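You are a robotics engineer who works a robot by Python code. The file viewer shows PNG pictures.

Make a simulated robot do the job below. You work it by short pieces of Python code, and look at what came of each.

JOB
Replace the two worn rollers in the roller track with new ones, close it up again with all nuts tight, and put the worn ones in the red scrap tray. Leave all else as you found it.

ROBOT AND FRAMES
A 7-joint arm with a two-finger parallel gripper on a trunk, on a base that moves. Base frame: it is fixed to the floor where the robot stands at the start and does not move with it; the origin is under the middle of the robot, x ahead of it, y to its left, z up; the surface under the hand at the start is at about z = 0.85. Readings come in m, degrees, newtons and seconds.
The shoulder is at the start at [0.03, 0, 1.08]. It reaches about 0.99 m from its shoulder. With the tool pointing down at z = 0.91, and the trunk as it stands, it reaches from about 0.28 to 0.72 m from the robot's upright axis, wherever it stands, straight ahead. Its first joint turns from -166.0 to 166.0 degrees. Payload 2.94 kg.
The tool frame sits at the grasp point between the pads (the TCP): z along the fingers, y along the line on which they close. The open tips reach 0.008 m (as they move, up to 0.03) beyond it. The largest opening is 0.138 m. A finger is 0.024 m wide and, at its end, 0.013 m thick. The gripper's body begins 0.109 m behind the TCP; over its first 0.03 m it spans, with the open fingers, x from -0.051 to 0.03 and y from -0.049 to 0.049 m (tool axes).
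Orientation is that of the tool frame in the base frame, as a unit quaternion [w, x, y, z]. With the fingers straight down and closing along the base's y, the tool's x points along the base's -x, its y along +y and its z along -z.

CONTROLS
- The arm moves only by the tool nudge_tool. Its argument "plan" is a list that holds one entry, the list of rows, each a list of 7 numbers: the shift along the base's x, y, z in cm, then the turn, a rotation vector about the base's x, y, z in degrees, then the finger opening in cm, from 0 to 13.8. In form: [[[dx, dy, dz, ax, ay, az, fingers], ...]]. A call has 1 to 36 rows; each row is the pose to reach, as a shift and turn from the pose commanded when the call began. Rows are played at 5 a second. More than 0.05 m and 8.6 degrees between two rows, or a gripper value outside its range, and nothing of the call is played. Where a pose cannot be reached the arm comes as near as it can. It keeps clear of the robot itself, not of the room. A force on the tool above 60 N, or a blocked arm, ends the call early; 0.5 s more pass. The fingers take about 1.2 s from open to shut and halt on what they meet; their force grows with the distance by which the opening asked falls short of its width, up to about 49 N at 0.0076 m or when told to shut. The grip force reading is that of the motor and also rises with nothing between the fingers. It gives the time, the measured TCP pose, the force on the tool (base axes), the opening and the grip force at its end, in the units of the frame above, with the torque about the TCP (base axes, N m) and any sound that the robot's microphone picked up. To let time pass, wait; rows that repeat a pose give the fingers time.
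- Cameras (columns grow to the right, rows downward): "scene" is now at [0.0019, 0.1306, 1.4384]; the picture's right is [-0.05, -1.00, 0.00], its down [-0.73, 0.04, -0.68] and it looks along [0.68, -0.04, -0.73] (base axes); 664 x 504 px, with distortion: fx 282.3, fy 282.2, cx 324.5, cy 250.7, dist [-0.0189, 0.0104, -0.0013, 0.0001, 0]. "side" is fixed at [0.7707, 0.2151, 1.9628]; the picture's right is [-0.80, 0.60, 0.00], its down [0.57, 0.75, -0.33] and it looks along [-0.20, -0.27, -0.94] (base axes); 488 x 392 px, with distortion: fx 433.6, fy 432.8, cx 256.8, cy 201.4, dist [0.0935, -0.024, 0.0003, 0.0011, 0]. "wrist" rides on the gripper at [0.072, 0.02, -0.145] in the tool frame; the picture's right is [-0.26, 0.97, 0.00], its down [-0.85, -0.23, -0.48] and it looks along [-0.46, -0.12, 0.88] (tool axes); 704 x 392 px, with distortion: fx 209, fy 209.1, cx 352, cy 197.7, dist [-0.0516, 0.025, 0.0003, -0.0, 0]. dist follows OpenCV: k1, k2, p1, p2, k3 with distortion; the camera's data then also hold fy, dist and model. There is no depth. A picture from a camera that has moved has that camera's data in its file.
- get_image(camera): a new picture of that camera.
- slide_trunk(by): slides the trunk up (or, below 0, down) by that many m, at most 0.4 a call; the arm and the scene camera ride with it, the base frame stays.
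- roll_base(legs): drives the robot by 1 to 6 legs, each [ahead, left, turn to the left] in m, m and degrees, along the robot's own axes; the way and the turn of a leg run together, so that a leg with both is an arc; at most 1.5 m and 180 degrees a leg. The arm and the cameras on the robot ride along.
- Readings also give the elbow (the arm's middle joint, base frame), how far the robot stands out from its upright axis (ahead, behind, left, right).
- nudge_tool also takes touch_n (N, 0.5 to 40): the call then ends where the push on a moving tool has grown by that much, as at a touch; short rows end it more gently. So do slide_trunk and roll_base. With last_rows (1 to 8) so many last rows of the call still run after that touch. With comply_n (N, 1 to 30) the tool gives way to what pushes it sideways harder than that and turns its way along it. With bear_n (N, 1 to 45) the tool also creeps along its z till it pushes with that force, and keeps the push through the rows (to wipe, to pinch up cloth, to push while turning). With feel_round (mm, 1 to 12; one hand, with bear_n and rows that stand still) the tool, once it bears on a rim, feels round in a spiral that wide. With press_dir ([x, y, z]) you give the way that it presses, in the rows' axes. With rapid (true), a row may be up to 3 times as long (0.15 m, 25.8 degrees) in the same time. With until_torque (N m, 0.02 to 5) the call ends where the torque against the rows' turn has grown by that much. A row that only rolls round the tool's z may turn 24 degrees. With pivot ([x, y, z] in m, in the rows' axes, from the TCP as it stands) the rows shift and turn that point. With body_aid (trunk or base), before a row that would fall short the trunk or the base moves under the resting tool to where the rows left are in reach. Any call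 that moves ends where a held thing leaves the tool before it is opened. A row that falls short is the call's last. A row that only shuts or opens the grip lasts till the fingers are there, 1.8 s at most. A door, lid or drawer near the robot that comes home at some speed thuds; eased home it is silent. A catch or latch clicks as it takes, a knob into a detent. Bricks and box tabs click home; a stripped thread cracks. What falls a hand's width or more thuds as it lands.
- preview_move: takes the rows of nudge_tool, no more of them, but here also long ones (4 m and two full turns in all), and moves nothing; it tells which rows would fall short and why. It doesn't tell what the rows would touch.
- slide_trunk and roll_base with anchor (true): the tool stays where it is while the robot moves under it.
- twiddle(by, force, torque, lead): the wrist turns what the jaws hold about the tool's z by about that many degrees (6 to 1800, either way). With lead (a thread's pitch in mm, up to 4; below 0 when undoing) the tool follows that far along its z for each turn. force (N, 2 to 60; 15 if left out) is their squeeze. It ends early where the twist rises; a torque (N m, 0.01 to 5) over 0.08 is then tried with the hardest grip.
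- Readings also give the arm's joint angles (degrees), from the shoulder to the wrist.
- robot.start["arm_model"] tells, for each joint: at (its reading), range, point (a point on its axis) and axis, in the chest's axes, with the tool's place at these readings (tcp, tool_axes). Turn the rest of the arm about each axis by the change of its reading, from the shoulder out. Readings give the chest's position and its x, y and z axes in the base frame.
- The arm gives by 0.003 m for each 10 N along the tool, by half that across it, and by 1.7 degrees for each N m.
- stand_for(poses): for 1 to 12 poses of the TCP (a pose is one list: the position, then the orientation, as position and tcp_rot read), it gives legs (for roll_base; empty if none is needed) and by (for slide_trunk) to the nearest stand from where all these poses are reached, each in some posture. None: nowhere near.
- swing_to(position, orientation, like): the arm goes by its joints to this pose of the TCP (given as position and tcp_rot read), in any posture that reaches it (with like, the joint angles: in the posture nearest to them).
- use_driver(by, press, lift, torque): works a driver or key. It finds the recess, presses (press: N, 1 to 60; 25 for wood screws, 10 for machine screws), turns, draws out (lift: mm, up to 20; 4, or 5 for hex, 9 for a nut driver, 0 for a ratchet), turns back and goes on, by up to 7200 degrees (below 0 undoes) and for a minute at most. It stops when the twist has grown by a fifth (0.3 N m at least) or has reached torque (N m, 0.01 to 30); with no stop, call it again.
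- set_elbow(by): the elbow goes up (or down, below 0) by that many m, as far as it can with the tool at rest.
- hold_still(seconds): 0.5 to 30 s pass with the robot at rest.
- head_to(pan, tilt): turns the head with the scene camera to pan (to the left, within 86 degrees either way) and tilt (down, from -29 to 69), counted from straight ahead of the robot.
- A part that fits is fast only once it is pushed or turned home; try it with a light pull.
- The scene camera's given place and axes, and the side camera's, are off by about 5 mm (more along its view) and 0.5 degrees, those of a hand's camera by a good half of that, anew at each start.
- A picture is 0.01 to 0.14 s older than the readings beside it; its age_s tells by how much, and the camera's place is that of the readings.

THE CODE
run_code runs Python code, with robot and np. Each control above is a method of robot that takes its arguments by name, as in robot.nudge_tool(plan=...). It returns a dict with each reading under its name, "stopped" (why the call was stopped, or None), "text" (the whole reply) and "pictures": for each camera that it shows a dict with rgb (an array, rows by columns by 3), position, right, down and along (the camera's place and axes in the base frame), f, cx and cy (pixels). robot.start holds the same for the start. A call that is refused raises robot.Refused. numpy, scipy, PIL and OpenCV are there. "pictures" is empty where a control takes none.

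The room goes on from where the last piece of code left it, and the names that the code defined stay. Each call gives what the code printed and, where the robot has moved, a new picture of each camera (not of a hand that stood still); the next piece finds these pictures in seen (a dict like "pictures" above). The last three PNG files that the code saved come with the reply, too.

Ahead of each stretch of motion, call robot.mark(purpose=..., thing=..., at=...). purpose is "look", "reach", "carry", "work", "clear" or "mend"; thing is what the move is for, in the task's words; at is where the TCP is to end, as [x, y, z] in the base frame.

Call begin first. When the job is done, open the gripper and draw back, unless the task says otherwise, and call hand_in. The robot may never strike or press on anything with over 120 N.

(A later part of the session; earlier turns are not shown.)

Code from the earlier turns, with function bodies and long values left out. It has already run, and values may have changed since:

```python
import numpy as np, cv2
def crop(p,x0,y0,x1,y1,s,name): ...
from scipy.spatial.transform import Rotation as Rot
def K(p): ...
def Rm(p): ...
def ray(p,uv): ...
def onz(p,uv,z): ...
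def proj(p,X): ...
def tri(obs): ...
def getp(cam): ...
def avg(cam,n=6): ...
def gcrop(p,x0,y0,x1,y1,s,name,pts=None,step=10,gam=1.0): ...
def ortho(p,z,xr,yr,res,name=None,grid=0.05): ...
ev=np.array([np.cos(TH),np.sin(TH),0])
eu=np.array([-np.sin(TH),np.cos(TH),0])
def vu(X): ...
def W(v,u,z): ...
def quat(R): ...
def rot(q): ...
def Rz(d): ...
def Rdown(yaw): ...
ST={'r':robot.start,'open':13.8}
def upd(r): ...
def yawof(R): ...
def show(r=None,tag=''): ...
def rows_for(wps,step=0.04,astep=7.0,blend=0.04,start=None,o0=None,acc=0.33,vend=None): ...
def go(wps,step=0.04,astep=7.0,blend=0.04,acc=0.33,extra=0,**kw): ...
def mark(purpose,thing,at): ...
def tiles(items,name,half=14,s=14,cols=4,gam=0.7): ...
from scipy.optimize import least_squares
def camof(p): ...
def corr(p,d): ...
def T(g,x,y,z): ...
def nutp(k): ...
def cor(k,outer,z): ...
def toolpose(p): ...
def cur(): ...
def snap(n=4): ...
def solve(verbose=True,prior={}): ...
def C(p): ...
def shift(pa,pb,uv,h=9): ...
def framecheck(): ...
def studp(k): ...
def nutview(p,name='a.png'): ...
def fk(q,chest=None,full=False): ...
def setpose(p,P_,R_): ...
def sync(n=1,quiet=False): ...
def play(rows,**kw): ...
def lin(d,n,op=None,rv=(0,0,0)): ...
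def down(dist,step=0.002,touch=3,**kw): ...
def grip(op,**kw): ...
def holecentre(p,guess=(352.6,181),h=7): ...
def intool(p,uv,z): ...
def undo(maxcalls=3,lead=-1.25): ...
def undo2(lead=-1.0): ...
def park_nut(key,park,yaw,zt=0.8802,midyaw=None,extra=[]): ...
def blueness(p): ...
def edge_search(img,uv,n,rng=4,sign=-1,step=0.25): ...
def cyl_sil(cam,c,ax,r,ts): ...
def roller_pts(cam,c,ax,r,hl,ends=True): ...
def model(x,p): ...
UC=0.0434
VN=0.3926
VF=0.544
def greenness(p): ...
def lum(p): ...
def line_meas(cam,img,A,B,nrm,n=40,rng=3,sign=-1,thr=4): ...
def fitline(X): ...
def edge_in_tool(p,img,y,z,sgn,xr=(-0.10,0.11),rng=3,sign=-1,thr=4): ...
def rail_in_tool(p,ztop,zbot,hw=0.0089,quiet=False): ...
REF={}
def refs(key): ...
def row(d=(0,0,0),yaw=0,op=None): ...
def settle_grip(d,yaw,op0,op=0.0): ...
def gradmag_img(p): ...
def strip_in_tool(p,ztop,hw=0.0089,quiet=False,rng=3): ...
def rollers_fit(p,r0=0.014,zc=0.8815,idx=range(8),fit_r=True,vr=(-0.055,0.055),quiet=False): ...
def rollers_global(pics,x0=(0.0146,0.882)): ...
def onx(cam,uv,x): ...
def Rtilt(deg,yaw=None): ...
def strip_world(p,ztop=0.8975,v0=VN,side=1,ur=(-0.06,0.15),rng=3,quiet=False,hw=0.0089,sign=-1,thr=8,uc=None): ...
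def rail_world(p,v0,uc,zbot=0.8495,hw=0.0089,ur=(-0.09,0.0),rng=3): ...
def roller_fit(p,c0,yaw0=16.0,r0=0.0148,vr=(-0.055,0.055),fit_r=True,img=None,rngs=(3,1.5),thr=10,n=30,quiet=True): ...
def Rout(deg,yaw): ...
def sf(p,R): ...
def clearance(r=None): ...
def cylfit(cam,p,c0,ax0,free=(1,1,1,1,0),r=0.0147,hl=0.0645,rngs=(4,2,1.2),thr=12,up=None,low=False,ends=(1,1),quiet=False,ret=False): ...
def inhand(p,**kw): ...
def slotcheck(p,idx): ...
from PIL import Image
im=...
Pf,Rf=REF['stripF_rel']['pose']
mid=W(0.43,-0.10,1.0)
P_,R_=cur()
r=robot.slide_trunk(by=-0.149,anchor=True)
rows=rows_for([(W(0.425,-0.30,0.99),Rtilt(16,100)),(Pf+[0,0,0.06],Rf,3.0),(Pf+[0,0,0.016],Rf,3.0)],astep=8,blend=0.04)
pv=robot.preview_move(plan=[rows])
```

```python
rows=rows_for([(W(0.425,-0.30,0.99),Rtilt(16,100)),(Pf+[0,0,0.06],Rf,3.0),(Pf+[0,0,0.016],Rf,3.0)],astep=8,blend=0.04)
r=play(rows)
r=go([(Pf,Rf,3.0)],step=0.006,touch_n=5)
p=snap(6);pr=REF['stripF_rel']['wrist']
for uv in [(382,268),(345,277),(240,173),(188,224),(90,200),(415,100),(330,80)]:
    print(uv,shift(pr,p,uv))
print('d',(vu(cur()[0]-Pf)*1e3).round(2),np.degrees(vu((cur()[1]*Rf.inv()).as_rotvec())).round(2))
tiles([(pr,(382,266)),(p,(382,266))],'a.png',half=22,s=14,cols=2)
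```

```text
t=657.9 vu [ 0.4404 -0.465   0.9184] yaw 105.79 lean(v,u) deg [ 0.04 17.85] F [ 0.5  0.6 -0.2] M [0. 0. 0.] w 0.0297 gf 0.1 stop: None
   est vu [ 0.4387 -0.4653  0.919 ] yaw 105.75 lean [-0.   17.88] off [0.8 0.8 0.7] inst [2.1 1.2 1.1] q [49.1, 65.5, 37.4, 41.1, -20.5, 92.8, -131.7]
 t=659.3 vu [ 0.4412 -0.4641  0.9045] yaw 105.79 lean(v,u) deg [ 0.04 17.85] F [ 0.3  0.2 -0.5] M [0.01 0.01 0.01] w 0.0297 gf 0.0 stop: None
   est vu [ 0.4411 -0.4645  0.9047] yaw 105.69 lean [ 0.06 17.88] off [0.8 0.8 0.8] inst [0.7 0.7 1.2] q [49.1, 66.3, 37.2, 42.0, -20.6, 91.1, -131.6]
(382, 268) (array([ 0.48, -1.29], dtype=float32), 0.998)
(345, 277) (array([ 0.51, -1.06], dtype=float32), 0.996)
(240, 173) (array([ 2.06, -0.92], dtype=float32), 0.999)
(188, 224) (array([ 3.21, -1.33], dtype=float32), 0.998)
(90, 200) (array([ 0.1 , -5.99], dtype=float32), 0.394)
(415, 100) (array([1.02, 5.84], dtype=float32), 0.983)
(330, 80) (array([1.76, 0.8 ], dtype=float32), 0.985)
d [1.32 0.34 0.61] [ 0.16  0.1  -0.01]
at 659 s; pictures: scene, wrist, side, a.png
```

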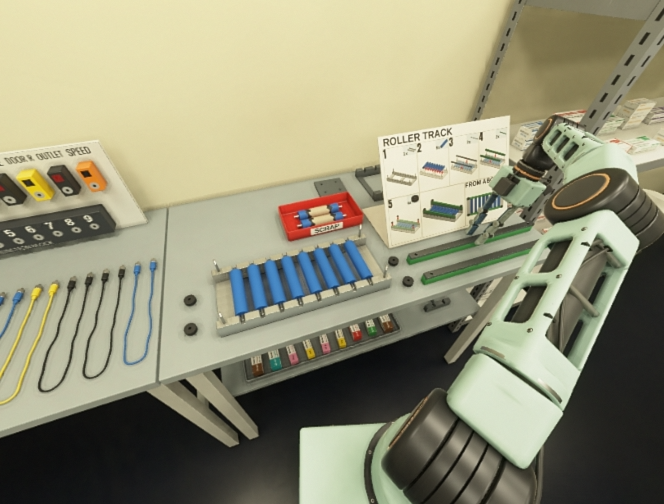

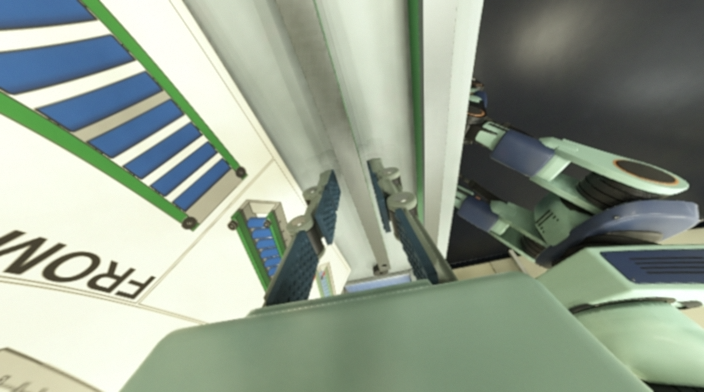

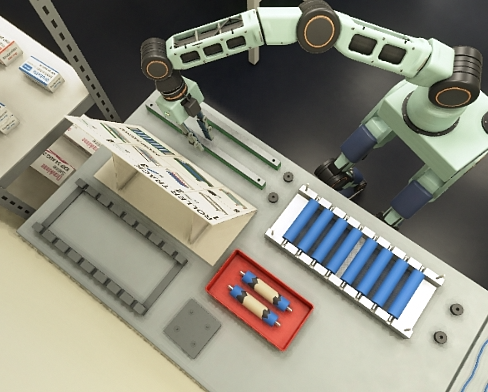

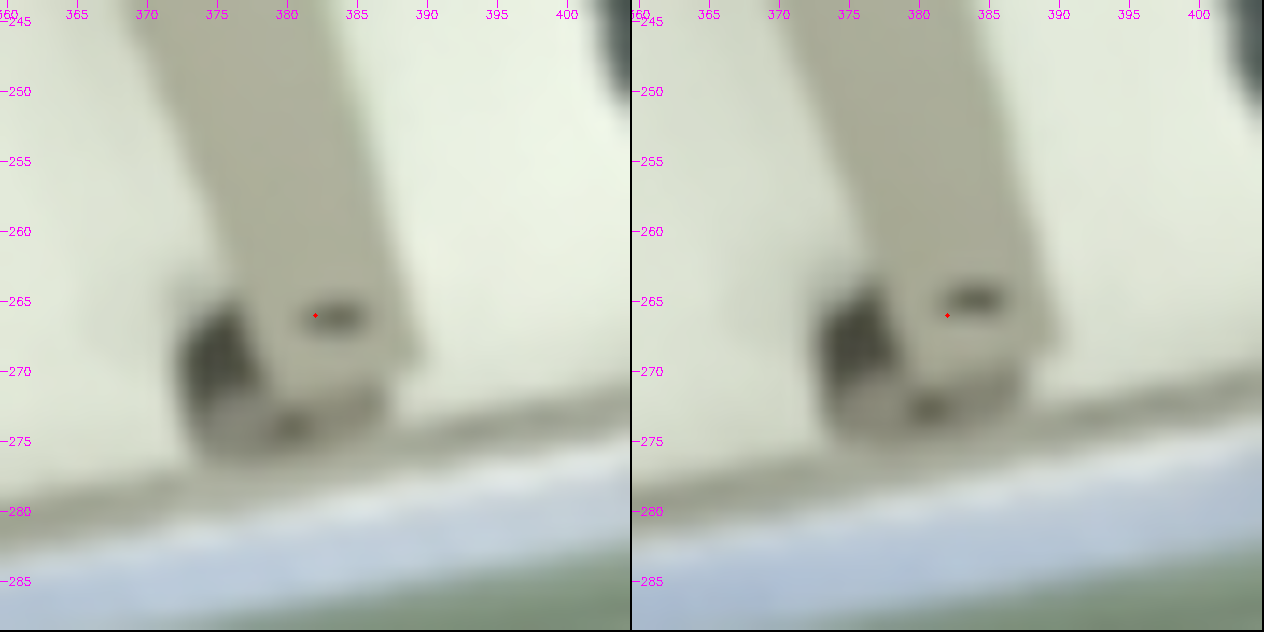

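```python
from scipy.ndimage import map_coordinates,gaussian_filter,binary_dilation
def box_hit(o,d,lo,hi):
    with np.errstate(divide='ignore',invalid='ignore'):
        t1=(np.array(lo)-o)/d;t2=(np.array(hi)-o)/d
    tn=np.minimum(t1,t2).max(1);tf=np.maximum(t1,t2).min(1)
    return np.where((tn<tf)&(tn>0),tn,np.inf)
def raycast(cam,uv,boxes=(),excl=()):
    d=vu(ray(cam,uv));o=vu(np.array(cam['position']))
    T=[box_hit(o,d,(0.325,-0.69,0.82),(0.95,1.2,0.8495))]
    n=np.array([-(1.113-0.8495),0,0.657-0.505]);t=((np.array([0.505,0,0.8495])-o)@n)/(d@n);X=o+d*t[:,None]
    T.append(np.where((t>0)&(X[:,2]>0.8495)&(X[:,2]<1.113)&(X[:,1]<-0.226)&(X[:,1]>-0.648),t,np.inf))
    T.append(box_hit(o,d,(VN-.009,UC-.2085,0.85),(VF+.009,UC+.2085,0.888)))
    T.append(box_hit(o,d,(0.628,-0.199,0.85),(0.752,0.037,0.875)))
    for lo,hi in boxes: T.append(box_hit(o,d,lo,hi))
    t=np.min(T,0)
    for lo,hi in excl: t=np.where(np.isfinite(box_hit(o,d,lo,hi)),np.inf,t)
    X=o+d*t[:,None]
    return X,np.isfinite(t)
HM=np.zeros((392,704),np.uint8)
cv2.fillPoly(HM,[np.array([(110,392),(160,318),(240,303),(262,270),(280,210),(305,172),(338,158),(346,200),(346,248),(322,282),(410,268),(378,240),(360,150),(392,150),(425,190),(462,266),(530,262),(660,392)])],1)
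def vu2b(X): return X[:,:1]*ev+X[:,1:2]*eu+X[:,2:3]*np.array([0,0,1.])
def relpose(pr,p,boxes=(),excl=(),mask=None,name=None,prior=(0.003,0.5),thr=5):
    cam=C(pr);P0,R0=pr['tcp'];P1,R1=p['tcp']
    def prep(q,s):
        a=q['rgb'].astype(float);a=a/ np.percentile(a[:260],70)*200
        return [gaussian_filter(a[...,k],s)-gaussian_filter(a[...,k],6) for k in (0,2)]
    A=prep(pr,1.0);gm=sum(np.hypot(*np.gradient(a)) for a in A)/2
    m=(gm>thr)&(HM==0);m[:8]=0;m[-8:]=0;m[:,:8]=0;m[:,-8:]=0
    if mask is not None: m&=mask
    yy,xx=np.nonzero(m);sel=np.random.RandomState(0).permutation(len(yy))[:9000];uv=np.c_[xx,yy][sel].astype(float)
    X,ok=raycast(cam,uv,boxes,excl);uv=uv[ok];X=vu2b(X[ok])
    x0=np.r_[vu(P1-P0),vu((R1*R0.inv()).as_rotvec())];x=x0.copy()
    def px(x):
        t=vu2b(x[None,:3])[0];Rr=Rot.from_rotvec(vu2b(x[None,3:])[0])
        return proj(cam,Rr.inv().apply(X-P0-t)+P0)
    for s in (2.0,1.0):
        A=prep(pr,s);B=prep(p,s);a=[map_coordinates(k,[uv[:,1],uv[:,0]],order=1) for k in A]
        def f(x):
            q=px(x)
            return np.r_[np.concatenate([map_coordinates(B[k],[q[:,1],q[:,0]],order=1,mode='nearest')-a[k] for k in (0,1)]),(x[:3]-x0[:3])/prior[0]*10,(x[3:]-x0[3:])/np.radians(prior[1])*10]
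        sol=least_squares(f,x,x_scale=[1e-3]*3+[2e-3]*3,loss='cauchy',f_scale=3,diff_step=None,jac='3-point');x=sol.x
    print('  now - ref: mm (v,u,z)',(x[:3]*1e3).round(2),'deg (v,u,z)',np.degrees(x[3:]).round(2),'| readings',(x0[:3]*1e3).round(2),np.degrees(x0[3:]).round(2),'n',len(uv),'res %.2f'%np.median(np.abs(sol.fun)))
    if name:
        im=p['rgb'].copy();q=px(x).round().astype(int);q[:,0]=q[:,0].clip(0,703);q[:,1]=q[:,1].clip(0,391);e=np.abs(sol.fun[:len(uv)])
        im[q[:,1],q[:,0]]=np.where((e<5)[:,None],[0,255,0],[255,0,0]);Image.fromarray(im).resize((1408,784),Image.NEAREST).save(name)
    return x
PB=[((0.431,-0.67,0.85),(0.449,-0.252,0.879)),((0.359,-0.67,0.85),(0.377,-0.252,0.879))]
x=relpose(pr,p,PB,name='a.png')
x=relpose(REF['stripF_park']['wrist'],pr,PB)
```

```text
now - ref: mm (v,u,z) [ 1.12 -0.66  1.67] deg (v,u,z) [ 0.17  0.15 -0.01] | readings [1.32 0.34 0.61] [ 0.16  0.1  -0.01] n 6428 res 1.33
  now - ref: mm (v,u,z) [ 0.    0.03 -0.04] deg (v,u,z) [-0.    0.03 -0.  ] | readings [0.13 0.12 0.05] [0. 0. 0.] n 6429 res 0.72
at 659 s; pictures: a.png
```

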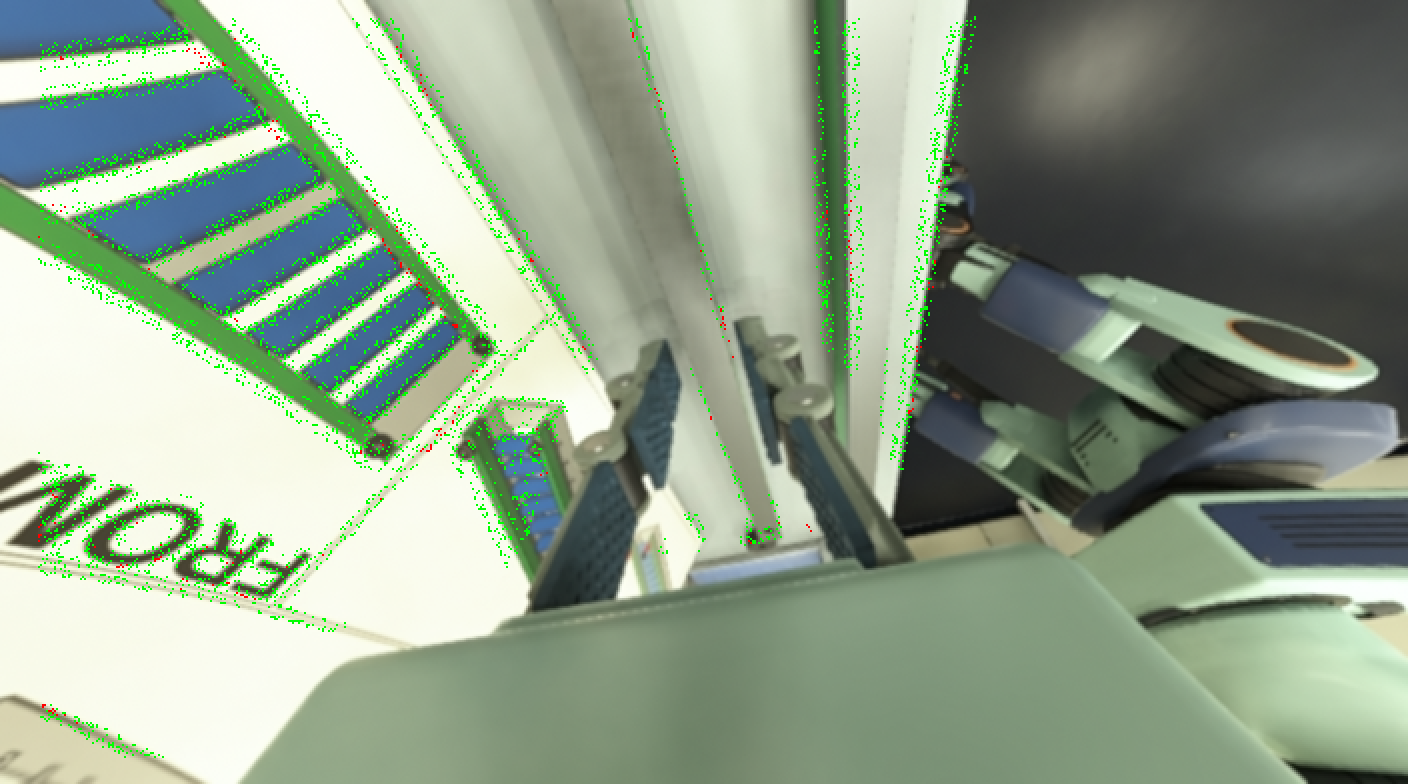

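```python
def corr_row(x,op,gain=1.0,rot=True):
    t=-vu2b(x[None,:3])[0]*100*gain;w=-np.degrees(vu2b(x[None,3:])[0])*(gain if rot else 0)
    return [round(float(a),4) for a in (*t,*w,op)]
x=relpose(pr,p,PB)
r=play([corr_row(x,2.4)]*2)
p=snap(6);x=relpose(pr,p,PB)
```

```text
now - ref: mm (v,u,z) [ 1.12 -0.66  1.67] deg (v,u,z) [ 0.17  0.15 -0.01] | readings [1.32 0.34 0.61] [ 0.16  0.1  -0.01] n 6428 res 1.33
 t=659.9 vu [ 0.4403 -0.4645  0.9023] yaw 105.74 lean(v,u) deg [ 0.3  17.34] F [-0.7  0.   0.4] M [0.04 0.05 0.01] w 0.0237 gf 0.0 stop: None
   est vu [ 0.4398 -0.4643  0.9026] yaw 105.75 lean [ 0.3  17.27] off [1.  0.8 0.9] inst [1.6 0.7 1.3] q [49.8, 65.3, 37.2, 44.5, -20.7, 89.2, -131.3]
  now - ref: mm (v,u,z) [ 0.15  0.42 -0.75] deg (v,u,z) [-0.48 -0.12 -0.01] | readings [ 0.07  0.56 -1.44] [-0.48 -0.14 -0.03] n 6428 res 1.15
at 660 s; pictures: scene, wrist, side
```

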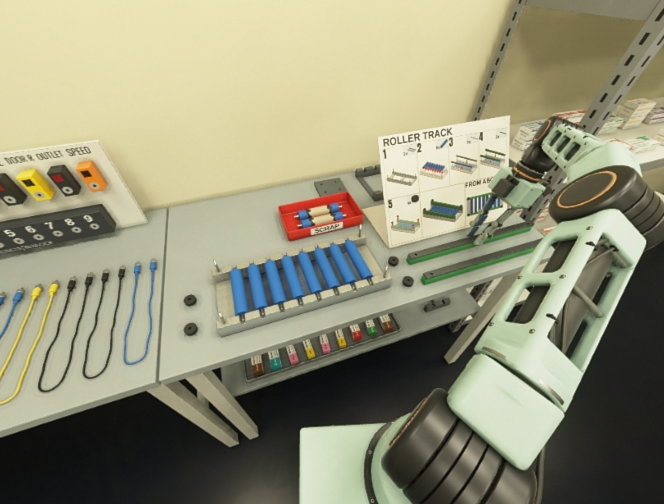

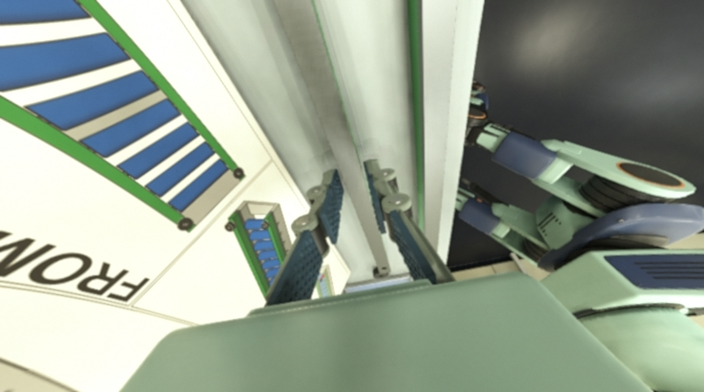

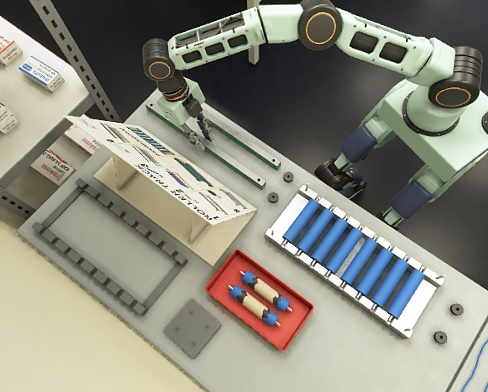

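```python
r=play([[0,0,0,0,0,0,0]]*3)
p=snap(6);XG={};XG['stripF']=relpose(REF['stripF_park']['wrist'],p,PB);GP={'stripF':p}
print(shift(REF['stripF_park']['wrist'],p,(383,266),h=4))
Ps,Rs=REF['stripF_grip']['pose']
mark('carry','far strip',Ps)
P_,R_=cur()
r=go([(P_+[0,0,0.025],R_)],step=0.008,extra=2)
p=snap(6);print(shift(GP['stripF'],p,(383,266),h=4))
tiles([(REF['stripF_hover']['wrist'],(382,266)),(GP['stripF'],(382,266)),(p,(382,266))],'a.png',half=16,s=14,cols=3)
```

```text
t=661.0 vu [ 0.4403 -0.4645  0.9025] yaw 105.74 lean(v,u) deg [ 0.3  17.34] F [ 0.2  0.7 -0.5] M [ 0.02 -0.01  0.  ] w 0.018 gf 48.7 stop: None
   est vu [ 0.44   -0.4643  0.9029] yaw 105.81 lean [ 0.3  17.26] off [1.1 0.7 1.1] inst [1.5 0.6 1.4] q [49.8, 65.3, 37.2, 44.5, -20.7, 89.2, -131.4]
   > mean force: [0.04, -0.12, -0.09]
  now - ref: mm (v,u,z) [ 0.26  0.16 -0.67] deg (v,u,z) [-0.46 -0.13 -0.01] | readings [ 0.39  0.71 -1.18] [-0.48 -0.16  0.02] n 6429 res 0.94
(array([0.14, 1.59], dtype=float32), 0.985)
 t=662.9 vu [ 0.4408 -0.4644  0.9283] yaw 105.74 lean(v,u) deg [ 0.3  17.34] F [ 0.1 -0.1 -1.7] M [-0.03  0.01  0.  ] w 0.018 gf 48.9 stop: None
   est vu [ 0.4404 -0.4645  0.9283] yaw 105.79 lean [ 0.31 17.29] off [1.2 0.6 1. ] inst [1.5 0.3 0.8] q [49.3, 64.1, 37.4, 42.3, -20.2, 92.3, -131.4]
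   > mean force: [-0.36, -0.22, -1.27]
(array([ 0.02, -0.01], dtype=float32), 0.979)
at 663 s; pictures: scene, wrist, side, a.png
```

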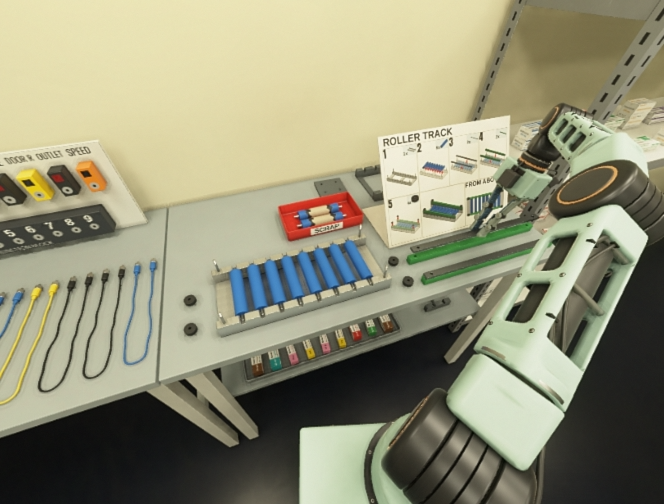

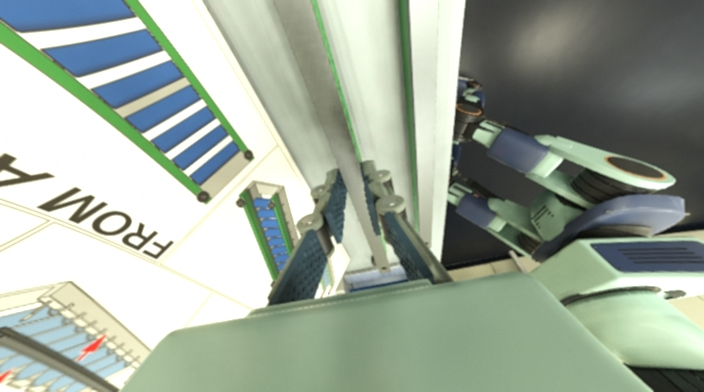

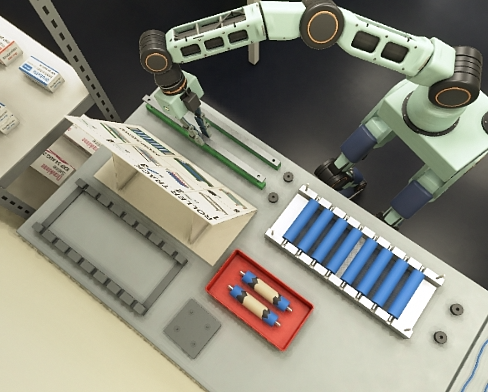

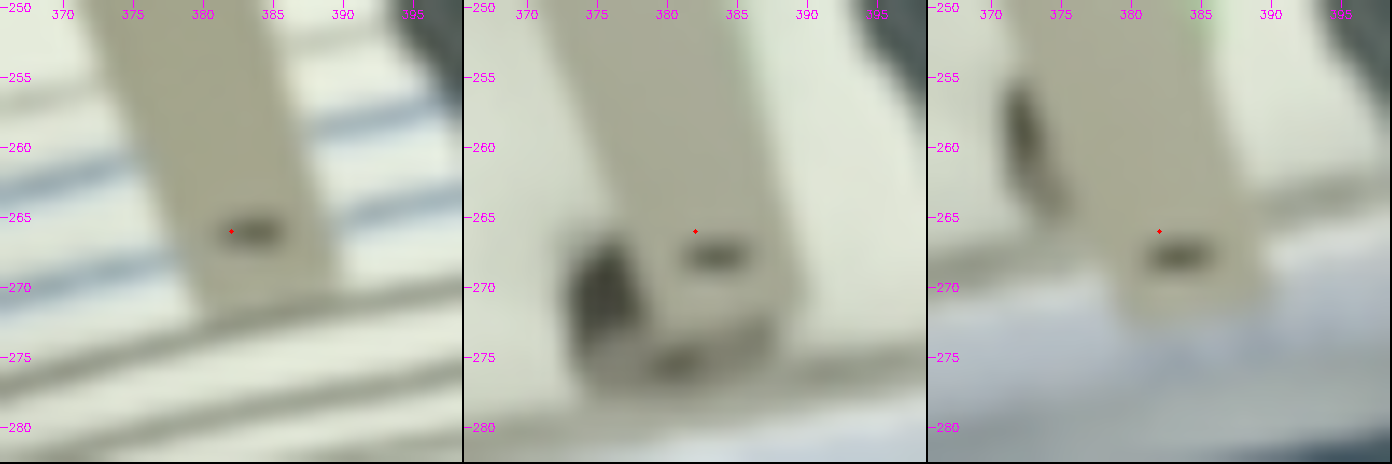

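```python
def target(key,dz,ref='_grip'):
    P0,R0=REF[key+ref]['pose'];x=XG[key]
    return P0+W(0,x[1],x[2]+dz),Rot.from_rotvec(vu2b(np.array([[x[3],x[4],0]]))[0])*R0
Ph,Rh=target('stripF',0.050)
P_,R_=cur()
r=go([(W(0.440,-0.455,0.995),R_),(W(0.46,0.02,0.995),Rh),(Ph+[0,0,0.022],Rh),(Ph,Rh)],step=0.035,blend=[0.04,0.04,0.015],acc=0.25)
p=snap(8)
Image.fromarray(np.vstack([REF['stripF_hover']['wrist']['rgb'],p['rgb']])).resize((1056,1176),Image.BICUBIC).save('a.png')
print('target',vu(Ph).round(4))
```

```text
t=667.7 vu [0.5437 0.0401 0.9715] yaw 105.83 lean(v,u) deg [ 0.26 17.2 ] F [-0.3 -0.2 -1. ] M [ 0.01 -0.01  0.03] w 0.018 gf 48.7 stop: None
   est vu [0.5441 0.0409 0.9711] yaw 105.78 lean [ 0.25 17.23] off [1.2 0.3 1.2] inst [ 1.  -0.7  1.8] q [22.1, 36.6, 49.0, 93.1, -10.8, 59.7, -80.1]
target [0.5438 0.0405 0.9713]
at 668 s; pictures: scene, wrist, side, a.png
```

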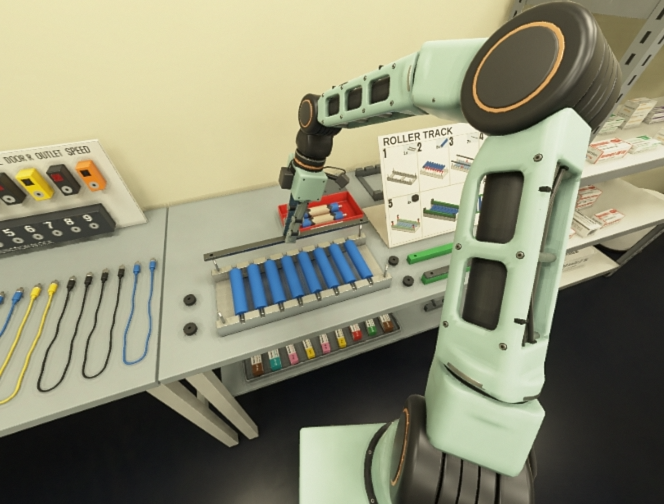

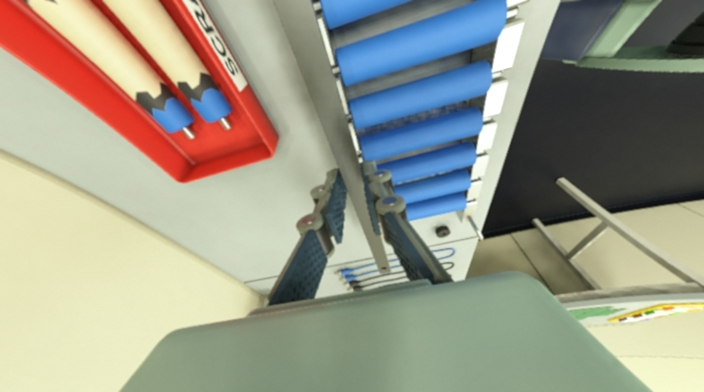

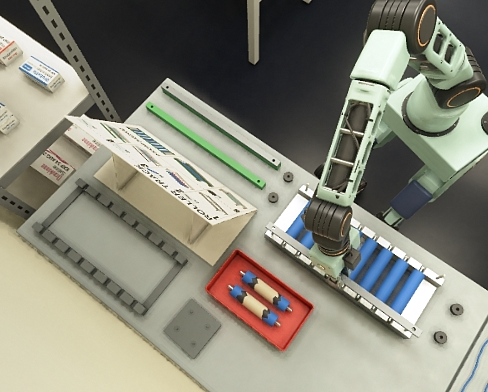

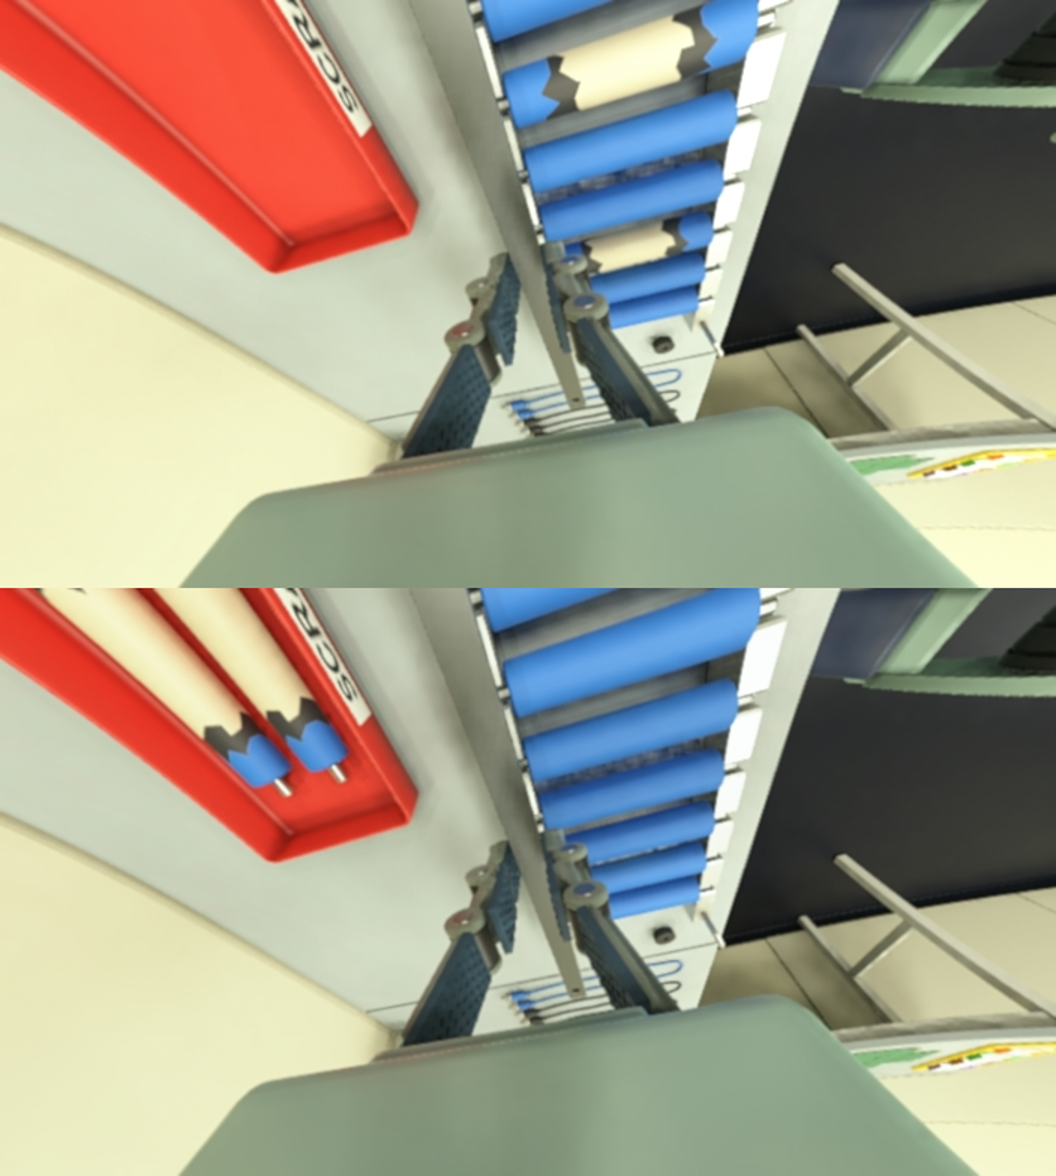

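```python
def raycast(cam,uv,boxes=(),excl=()):
    d=vu(ray(cam,uv));o=vu(np.array(cam['position']))
    T=[box_hit(o,d,(0.325,-0.69,0.82),(0.95,1.2,0.8495))]
    n=np.array([-(1.113-0.8495),0,0.657-0.505]);t=((np.array([0.505,0,0.8495])-o)@n)/(d@n);X=o+d*t[:,None]
    T.append(np.where((t>0)&(X[:,2]>0.8495)&(X[:,2]<1.113)&(X[:,1]<-0.226)&(X[:,1]>-0.648),t,np.inf))
    m=0.0015
    for v in (VN,VF): T.append(box_hit(o,d,(v-.009-m,UC-.2085-m,0.85),(v+.009+m,UC+.2085+m,0.8895)))
    for i in range(8):
        c=np.array([UC+(i-3.5)*.044,0.8828]);oc=o[1:]-c;dd=d[:,1:];a=(dd**2).sum(1);b=dd@oc;tc=-b/a;h2=oc@oc-b*b/a
        t=tc-np.sqrt(np.maximum(0.0147**2-h2,0)/a);v=o[0]+d[:,0]*t
        T.append(np.where((h2<0.017**2)&(v>VN+.009)&(v<VF-.009),t,np.inf))
    # tray: rim band and inside
    t=(0.8885-o[2])/d[:,2];X=o+d*t[:,None];ins=(X[:,0]>0.628-.003)&(X[:,0]<0.752+.003)&(X[:,1]>-0.202)&(X[:,1]<0.040)
    T.append(box_hit(o,d,(0.625,-0.202,0.85),(0.755,0.040,0.8885)))
    for lo,hi in boxes: T.append(box_hit(o,d,lo,hi))
    t=np.min(T,0)
    inner=(X[:,0]>0.636)&(X[:,0]<0.744)&(X[:,1]>-0.191)&(X[:,1]<0.029)
    t=np.where(inner&(t>=T[-1-len(boxes)]-1e-9),np.inf,t)
    for lo,hi in excl: t=np.where(np.isfinite(box_hit(o,d,lo,hi)),np.inf,t)
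    X=o+d*np.where(np.isfinite(t),t,0)[:,None]
    return X,np.isfinite(t)
BM=np.zeros((392,704),np.uint8);cv2.fillPoly(BM,[np.array([(262,0),(322,0),(368,160),(396,278),(374,278),(326,175)])],1)
WORN=[((0.415,UC+(i-3.5)*.044-.012,0.88),(0.52,UC+(i-3.5)*.044+.012,0.899)) for i in (2,5)]
xh=relpose(REF['stripF_hover']['wrist'],p,excl=WORN,mask=BM==0,name='a.png')
xg=relpose(REF['stripF_grip']['wrist'],REF['stripF_hover']['wrist'],mask=BM==0,name='b.png')
xd=relpose(REF['stripF_grip']['wrist'],p,excl=WORN,mask=BM==0)
print(XG['stripF'][:3]*1e3,np.degrees(XG['stripF'][3:]))
strip_world(p,v0=VF,sign=1,thr=4,ztop=0.8975+0.050);strip_world(REF['stripF_hover']['wrist'],v0=VF,sign=1,thr=4,ztop=0.8975+0.052);strip_world(REF['stripF_grip']['wrist'],v0=VF,sign=1,thr=4)
sd=avg('side',8);so=REF['stripF_hover']['side']
cs=C(sd);e=[proj(cs,W(VF,UC+s*0.192,0.8975+0.05)) for s in (1,-1)]
tiles([(so,e[0]),(sd,e[0]),(so,e[1]),(sd,e[1])],'c.png',half=12,s=14)
```

```text
now - ref: mm (v,u,z) [-0.47  0.64 -1.62] deg (v,u,z) [-0.44 -0.09  0.  ] | readings [-0.26  0.53 -2.77] [-0.52 -0.08  0.  ] n 4617 res 1.99
  now - ref: mm (v,u,z) [-3.000e-02 -1.900e-01  5.162e+01] deg (v,u,z) [-0.09 -0.06  0.04] | readings [ 0.62  0.09 51.91] [ 0.02 -0.02  0.01] n 5698 res 5.32
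  now - ref: mm (v,u,z) [-0.54  0.38 50.04] deg (v,u,z) [-0.53 -0.16  0.05] | readings [ 0.35  0.62 49.14] [-0.5  -0.1   0.01] n 4878 res 6.00
[ 0.26074211  0.15751747 -0.66982293] [-0.46195844 -0.13149887 -0.01373844]
edge-based centre v 0.5443, yaw 105.94, n 52 res 0.07
edge-based centre v 0.5446, yaw 106.01, n 52 res 0.07
edge-based centre v 0.5440, yaw 105.99, n 49 res 0.08
at 668 s; pictures: a.png, b.png, c.png
```

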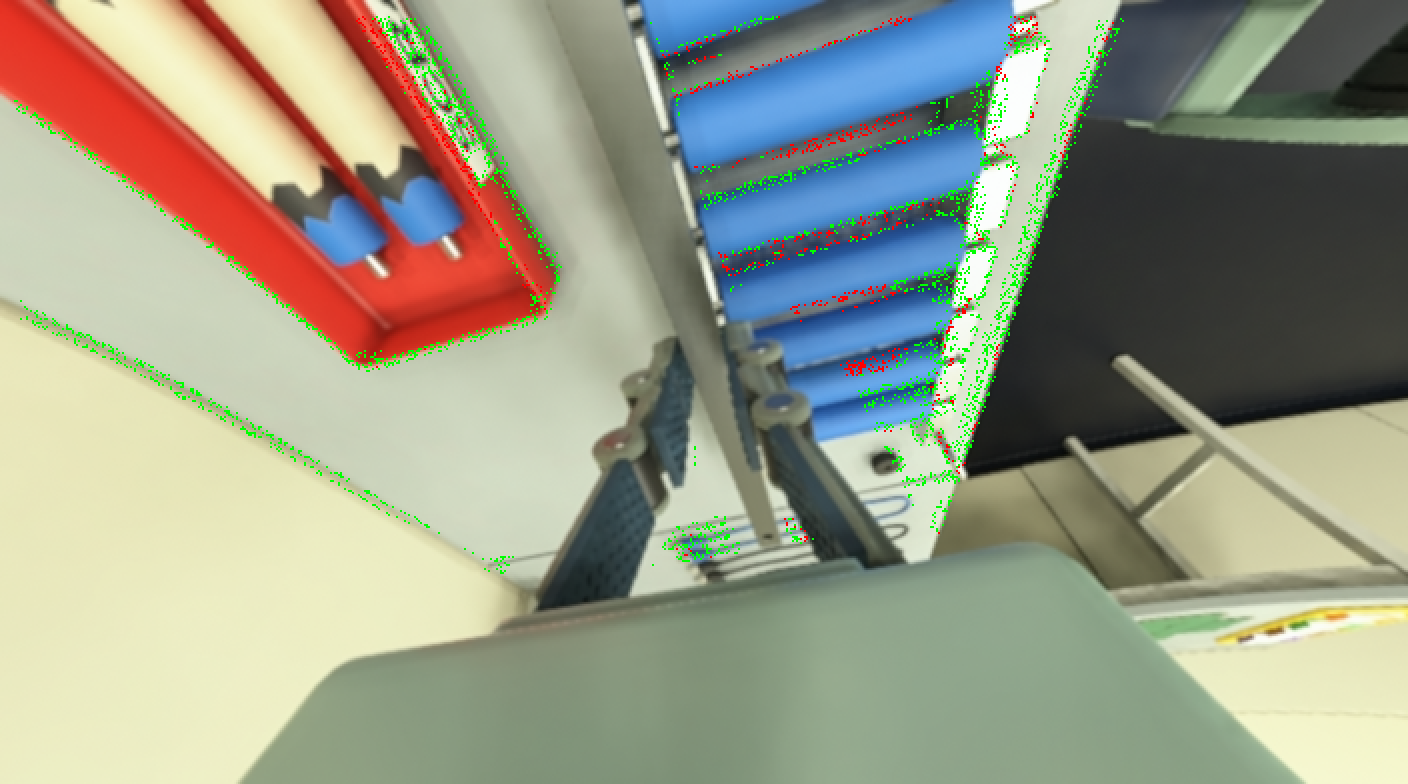

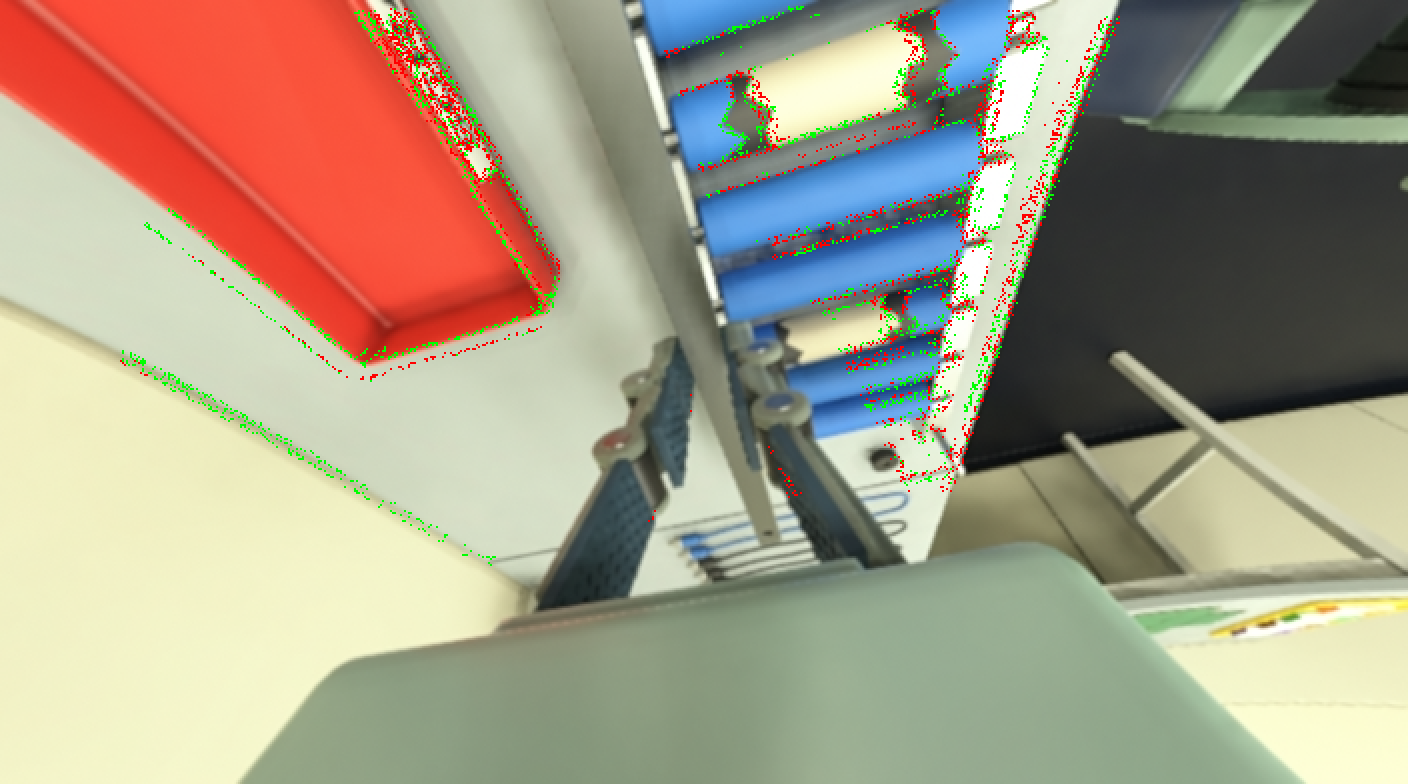

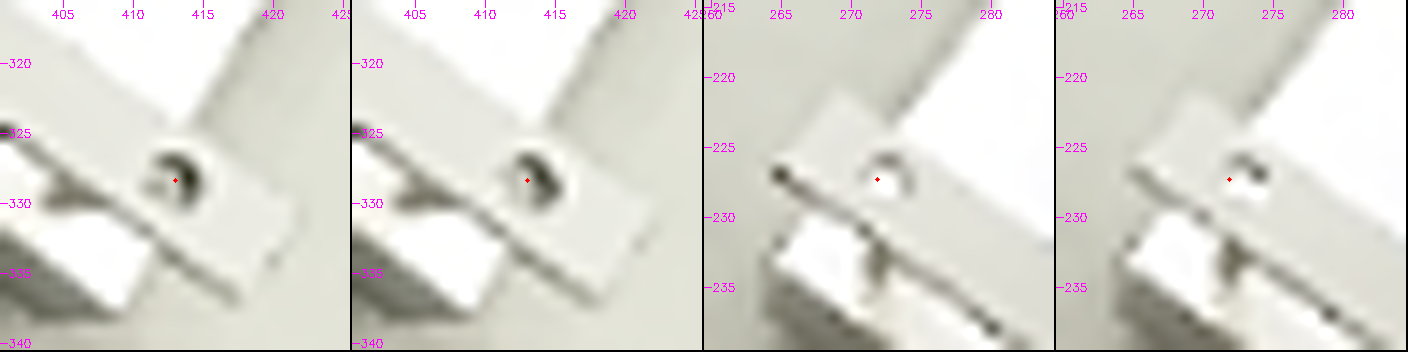

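```python
def lower(dv,du,dz,n,dyaw=0,touch=4,ncorr=2,extra=0):
    rows=[]
    for k in range(1,n+1):
        f=min(1,k/ncorr);t=W(dv*f,du*f,-dz*k/n)*100
        rows.append([round(float(a),4) for a in (*t,0,0,dyaw*f,ST['open'])])
    return play(rows+[rows[-1]]*extra,touch_n=touch)
r=lower(0.0004,-0.0004,0.014,7)
p=snap(8);xd=relpose(REF['stripF_grip']['wrist'],p,excl=WORN,mask=BM==0)
sd=avg('side',8);sc=avg('scene',8)
e=[proj(cs,W(VF,UC+s*0.192,0.8975+0.036)) for s in (1,-1)];e2=[proj(C(sc),W(VF,UC+s*0.192,0.8975+0.036)) for s in (1,-1)]
tiles([(sd,e[0]),(sd,e[1]),(sc,e2[0]),(sc,e2[1]),(GP['stripF'],(383,266)),(p,(383,266))],'c.png',half=12,s=14)
```

```text
t=669.5 vu [0.5443 0.0408 0.9561] yaw 105.76 lean(v,u) deg [ 0.46 17.32] F [ 0.1 -0.2 -0.9] M [-0.03  0.01 -0.02] w 0.018 gf 49.0 stop: None
   est vu [0.5447 0.0405 0.9576] yaw 105.78 lean [ 0.36 17.28] off [1.1 0.3 1. ] inst [0.8 0.4 0.5] q [21.8, 37.6, 48.4, 93.9, -11.4, 58.0, -80.2]
  now - ref: mm (v,u,z) [-0.11 -0.16 36.11] deg (v,u,z) [-0.48 -0.14  0.05] | readings [ 0.92  0.22 35.71] [-0.45 -0.2  -0.02] n 4878 res 5.09
at 670 s; pictures: scene, wrist, side, c.png
```

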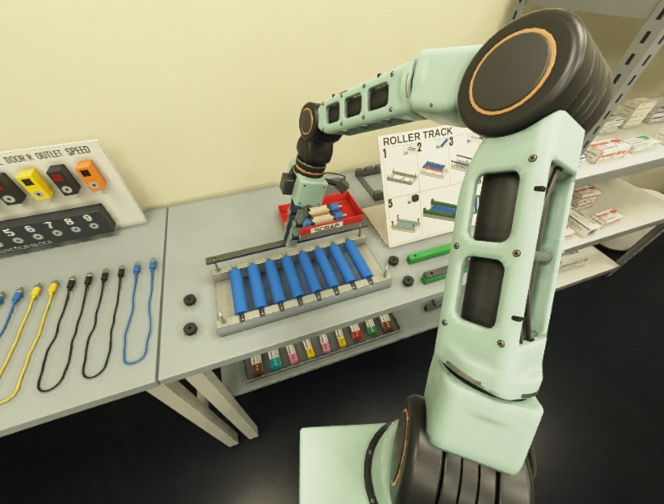

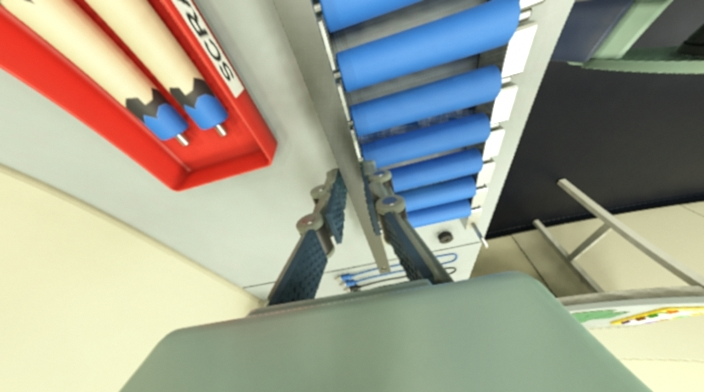

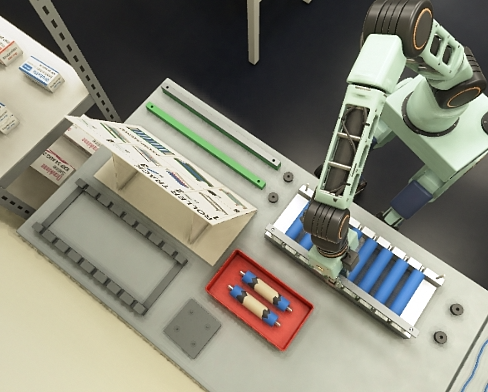

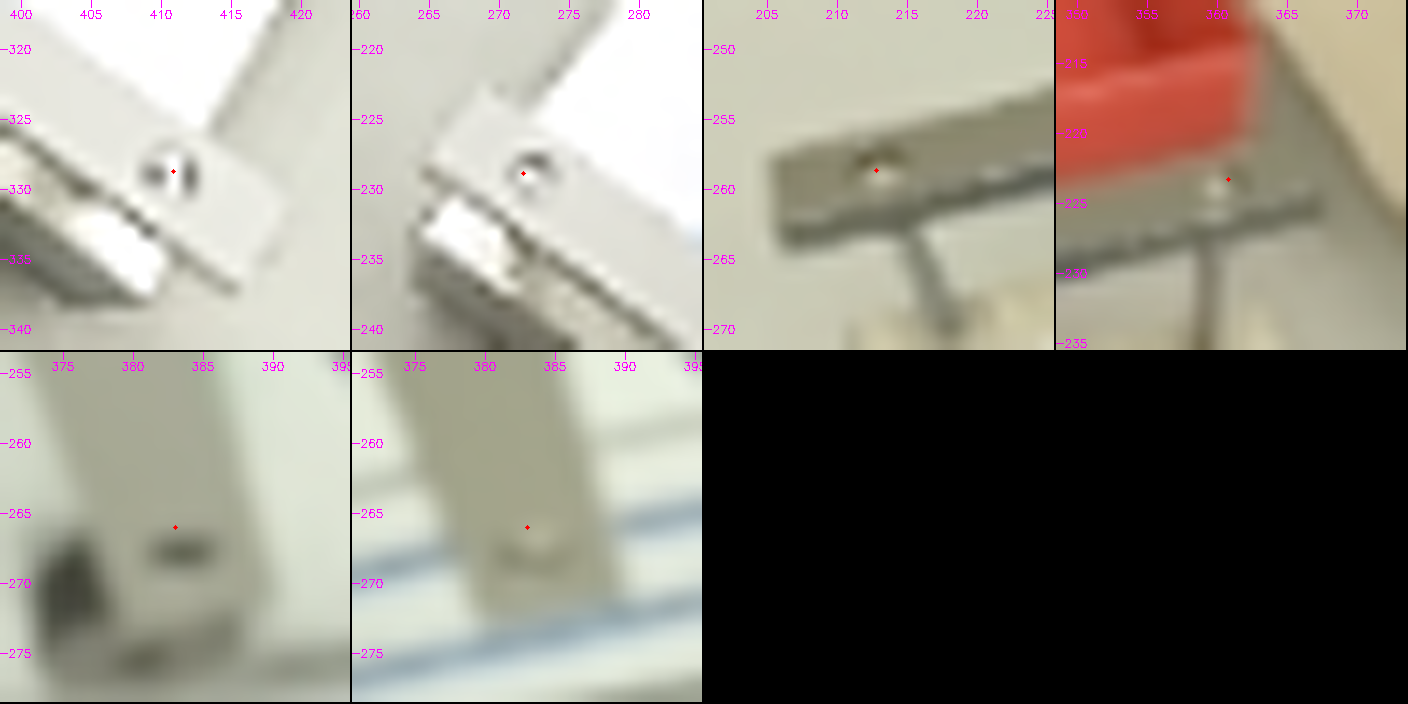

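```python
mark('carry','far strip',target('stripF',0)[0])
rows=[[0,0,-z/10,0,0,0,0] for z in (4,9,14,19,24,28,31,33,35,36.5,37.5)]
r=play(rows,touch_n=4)
p=snap(6);xd=relpose(REF['stripF_grip']['wrist'],p,excl=WORN,mask=BM==0)
```

```text
t=671.3 vu [0.5443 0.0399 0.9356] yaw 105.74 lean(v,u) deg [ 0.3  17.34] F [-0.  -0.5 -1.8] M [-0.01  0.    0.01] w 0.018 gf 49.1 stop: stopped in row 6: the force on the tool changed by as much as was asked; the commanded pose now lies on the row's line, as far along as the tool got
   est vu [0.5441 0.0404 0.9353] yaw 105.72 lean [ 0.2  17.42] off [1.1 0.1 1.3] inst [ 1.  -0.5  2. ] q [21.2, 39.4, 47.3, 95.1, -12.3, 55.4, -80.2]
  now - ref: mm (v,u,z) [-0.21 -0.21 13.98] deg (v,u,z) [-0.33 -0.05  0.07] | readings [ 0.36  0.13 13.37] [-0.31 -0.03 -0.03] n 4878 res 3.39
at 671 s; pictures: scene, wrist, side
```

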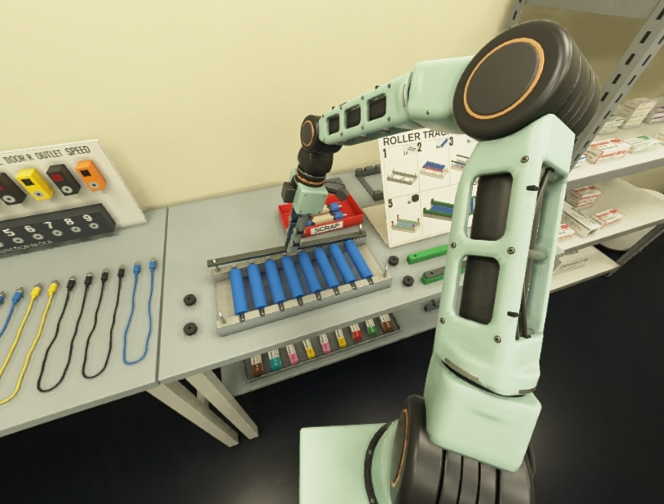

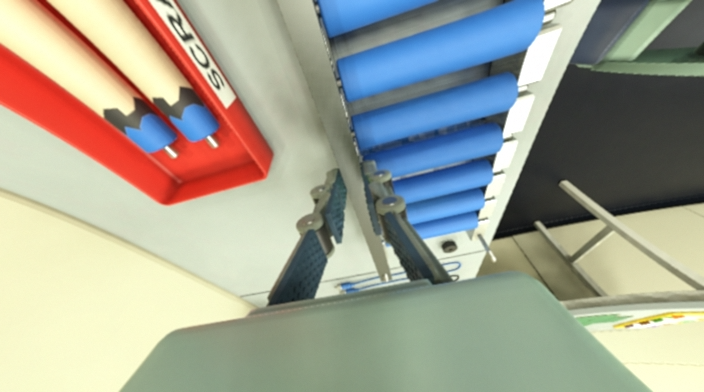

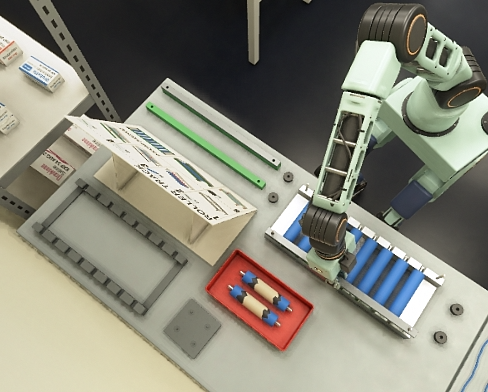

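```python
sd=avg('side',8);sc=avg('scene',8);p=snap(8)
hs=[0,0.007,0.014,0.021,0.028]
e=[[proj(cs,W(VF,UC+s*0.192,0.8975+h)) for h in hs] for s in (1,-1)];e2=[[proj(C(sc),W(VF,UC+s*0.192,0.8975+h)) for h in hs] for s in (1,-1)]
e3=[proj(C(p),W(VF,UC+0.192,0.8975+h)) for h in hs]
tiles([(sd,e[0][2],e[0]),(sd,e[1][2],e[1]),(sc,e2[0][2],e2[0]),(sc,e2[1][2],e2[1]),(p,e3[2],e3),(GP['stripF'],e3[2])],'c.png',half=16,s=14,cols=3)
print(ST['r']['text'])
gcrop(sc,195,205,405,310,6,'a.png')
```

```text
t: 671.3
position: [0.5122, 0.1884, 0.9356]
tcp_rot: [-0.094, 0.788, -0.597, -0.121]
ft_force: [0.1, -0.5, -1.8]
moment: [-0.01, 0.0, 0.01]
width: 0.018
gripper_force: 49.1
joint angles: [21.2, 39.4, 47.3, 95.1, -12.3, 55.4, -80.2]
elbow: [0.266, -0.067, 1.3423]
joints allow a turn about the tool's z of: [290.0, -130.0]
trunk travel left (down, up): [-0.3, 0.154]
robot x, y, heading: [-0.0052, 0.0017, 0.1]
stands out: [0.587, 0.283, 0.283, 0.283]
chest position: [-0.0026, 0.0003, 1.0788]
chest axes: [[1.0, 0.0007, -0.0002], [-0.0007, 1.0, 0.0], [0.0002, 0.0, 1.0]]
head pan, tilt: [-3.1, 47.0]
stopped in row 6: the force on the tool changed by as much as was asked; the commanded pose now lies on the row's line, as far along as the tool got
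at 671 s; pictures: c.png, a.png
```

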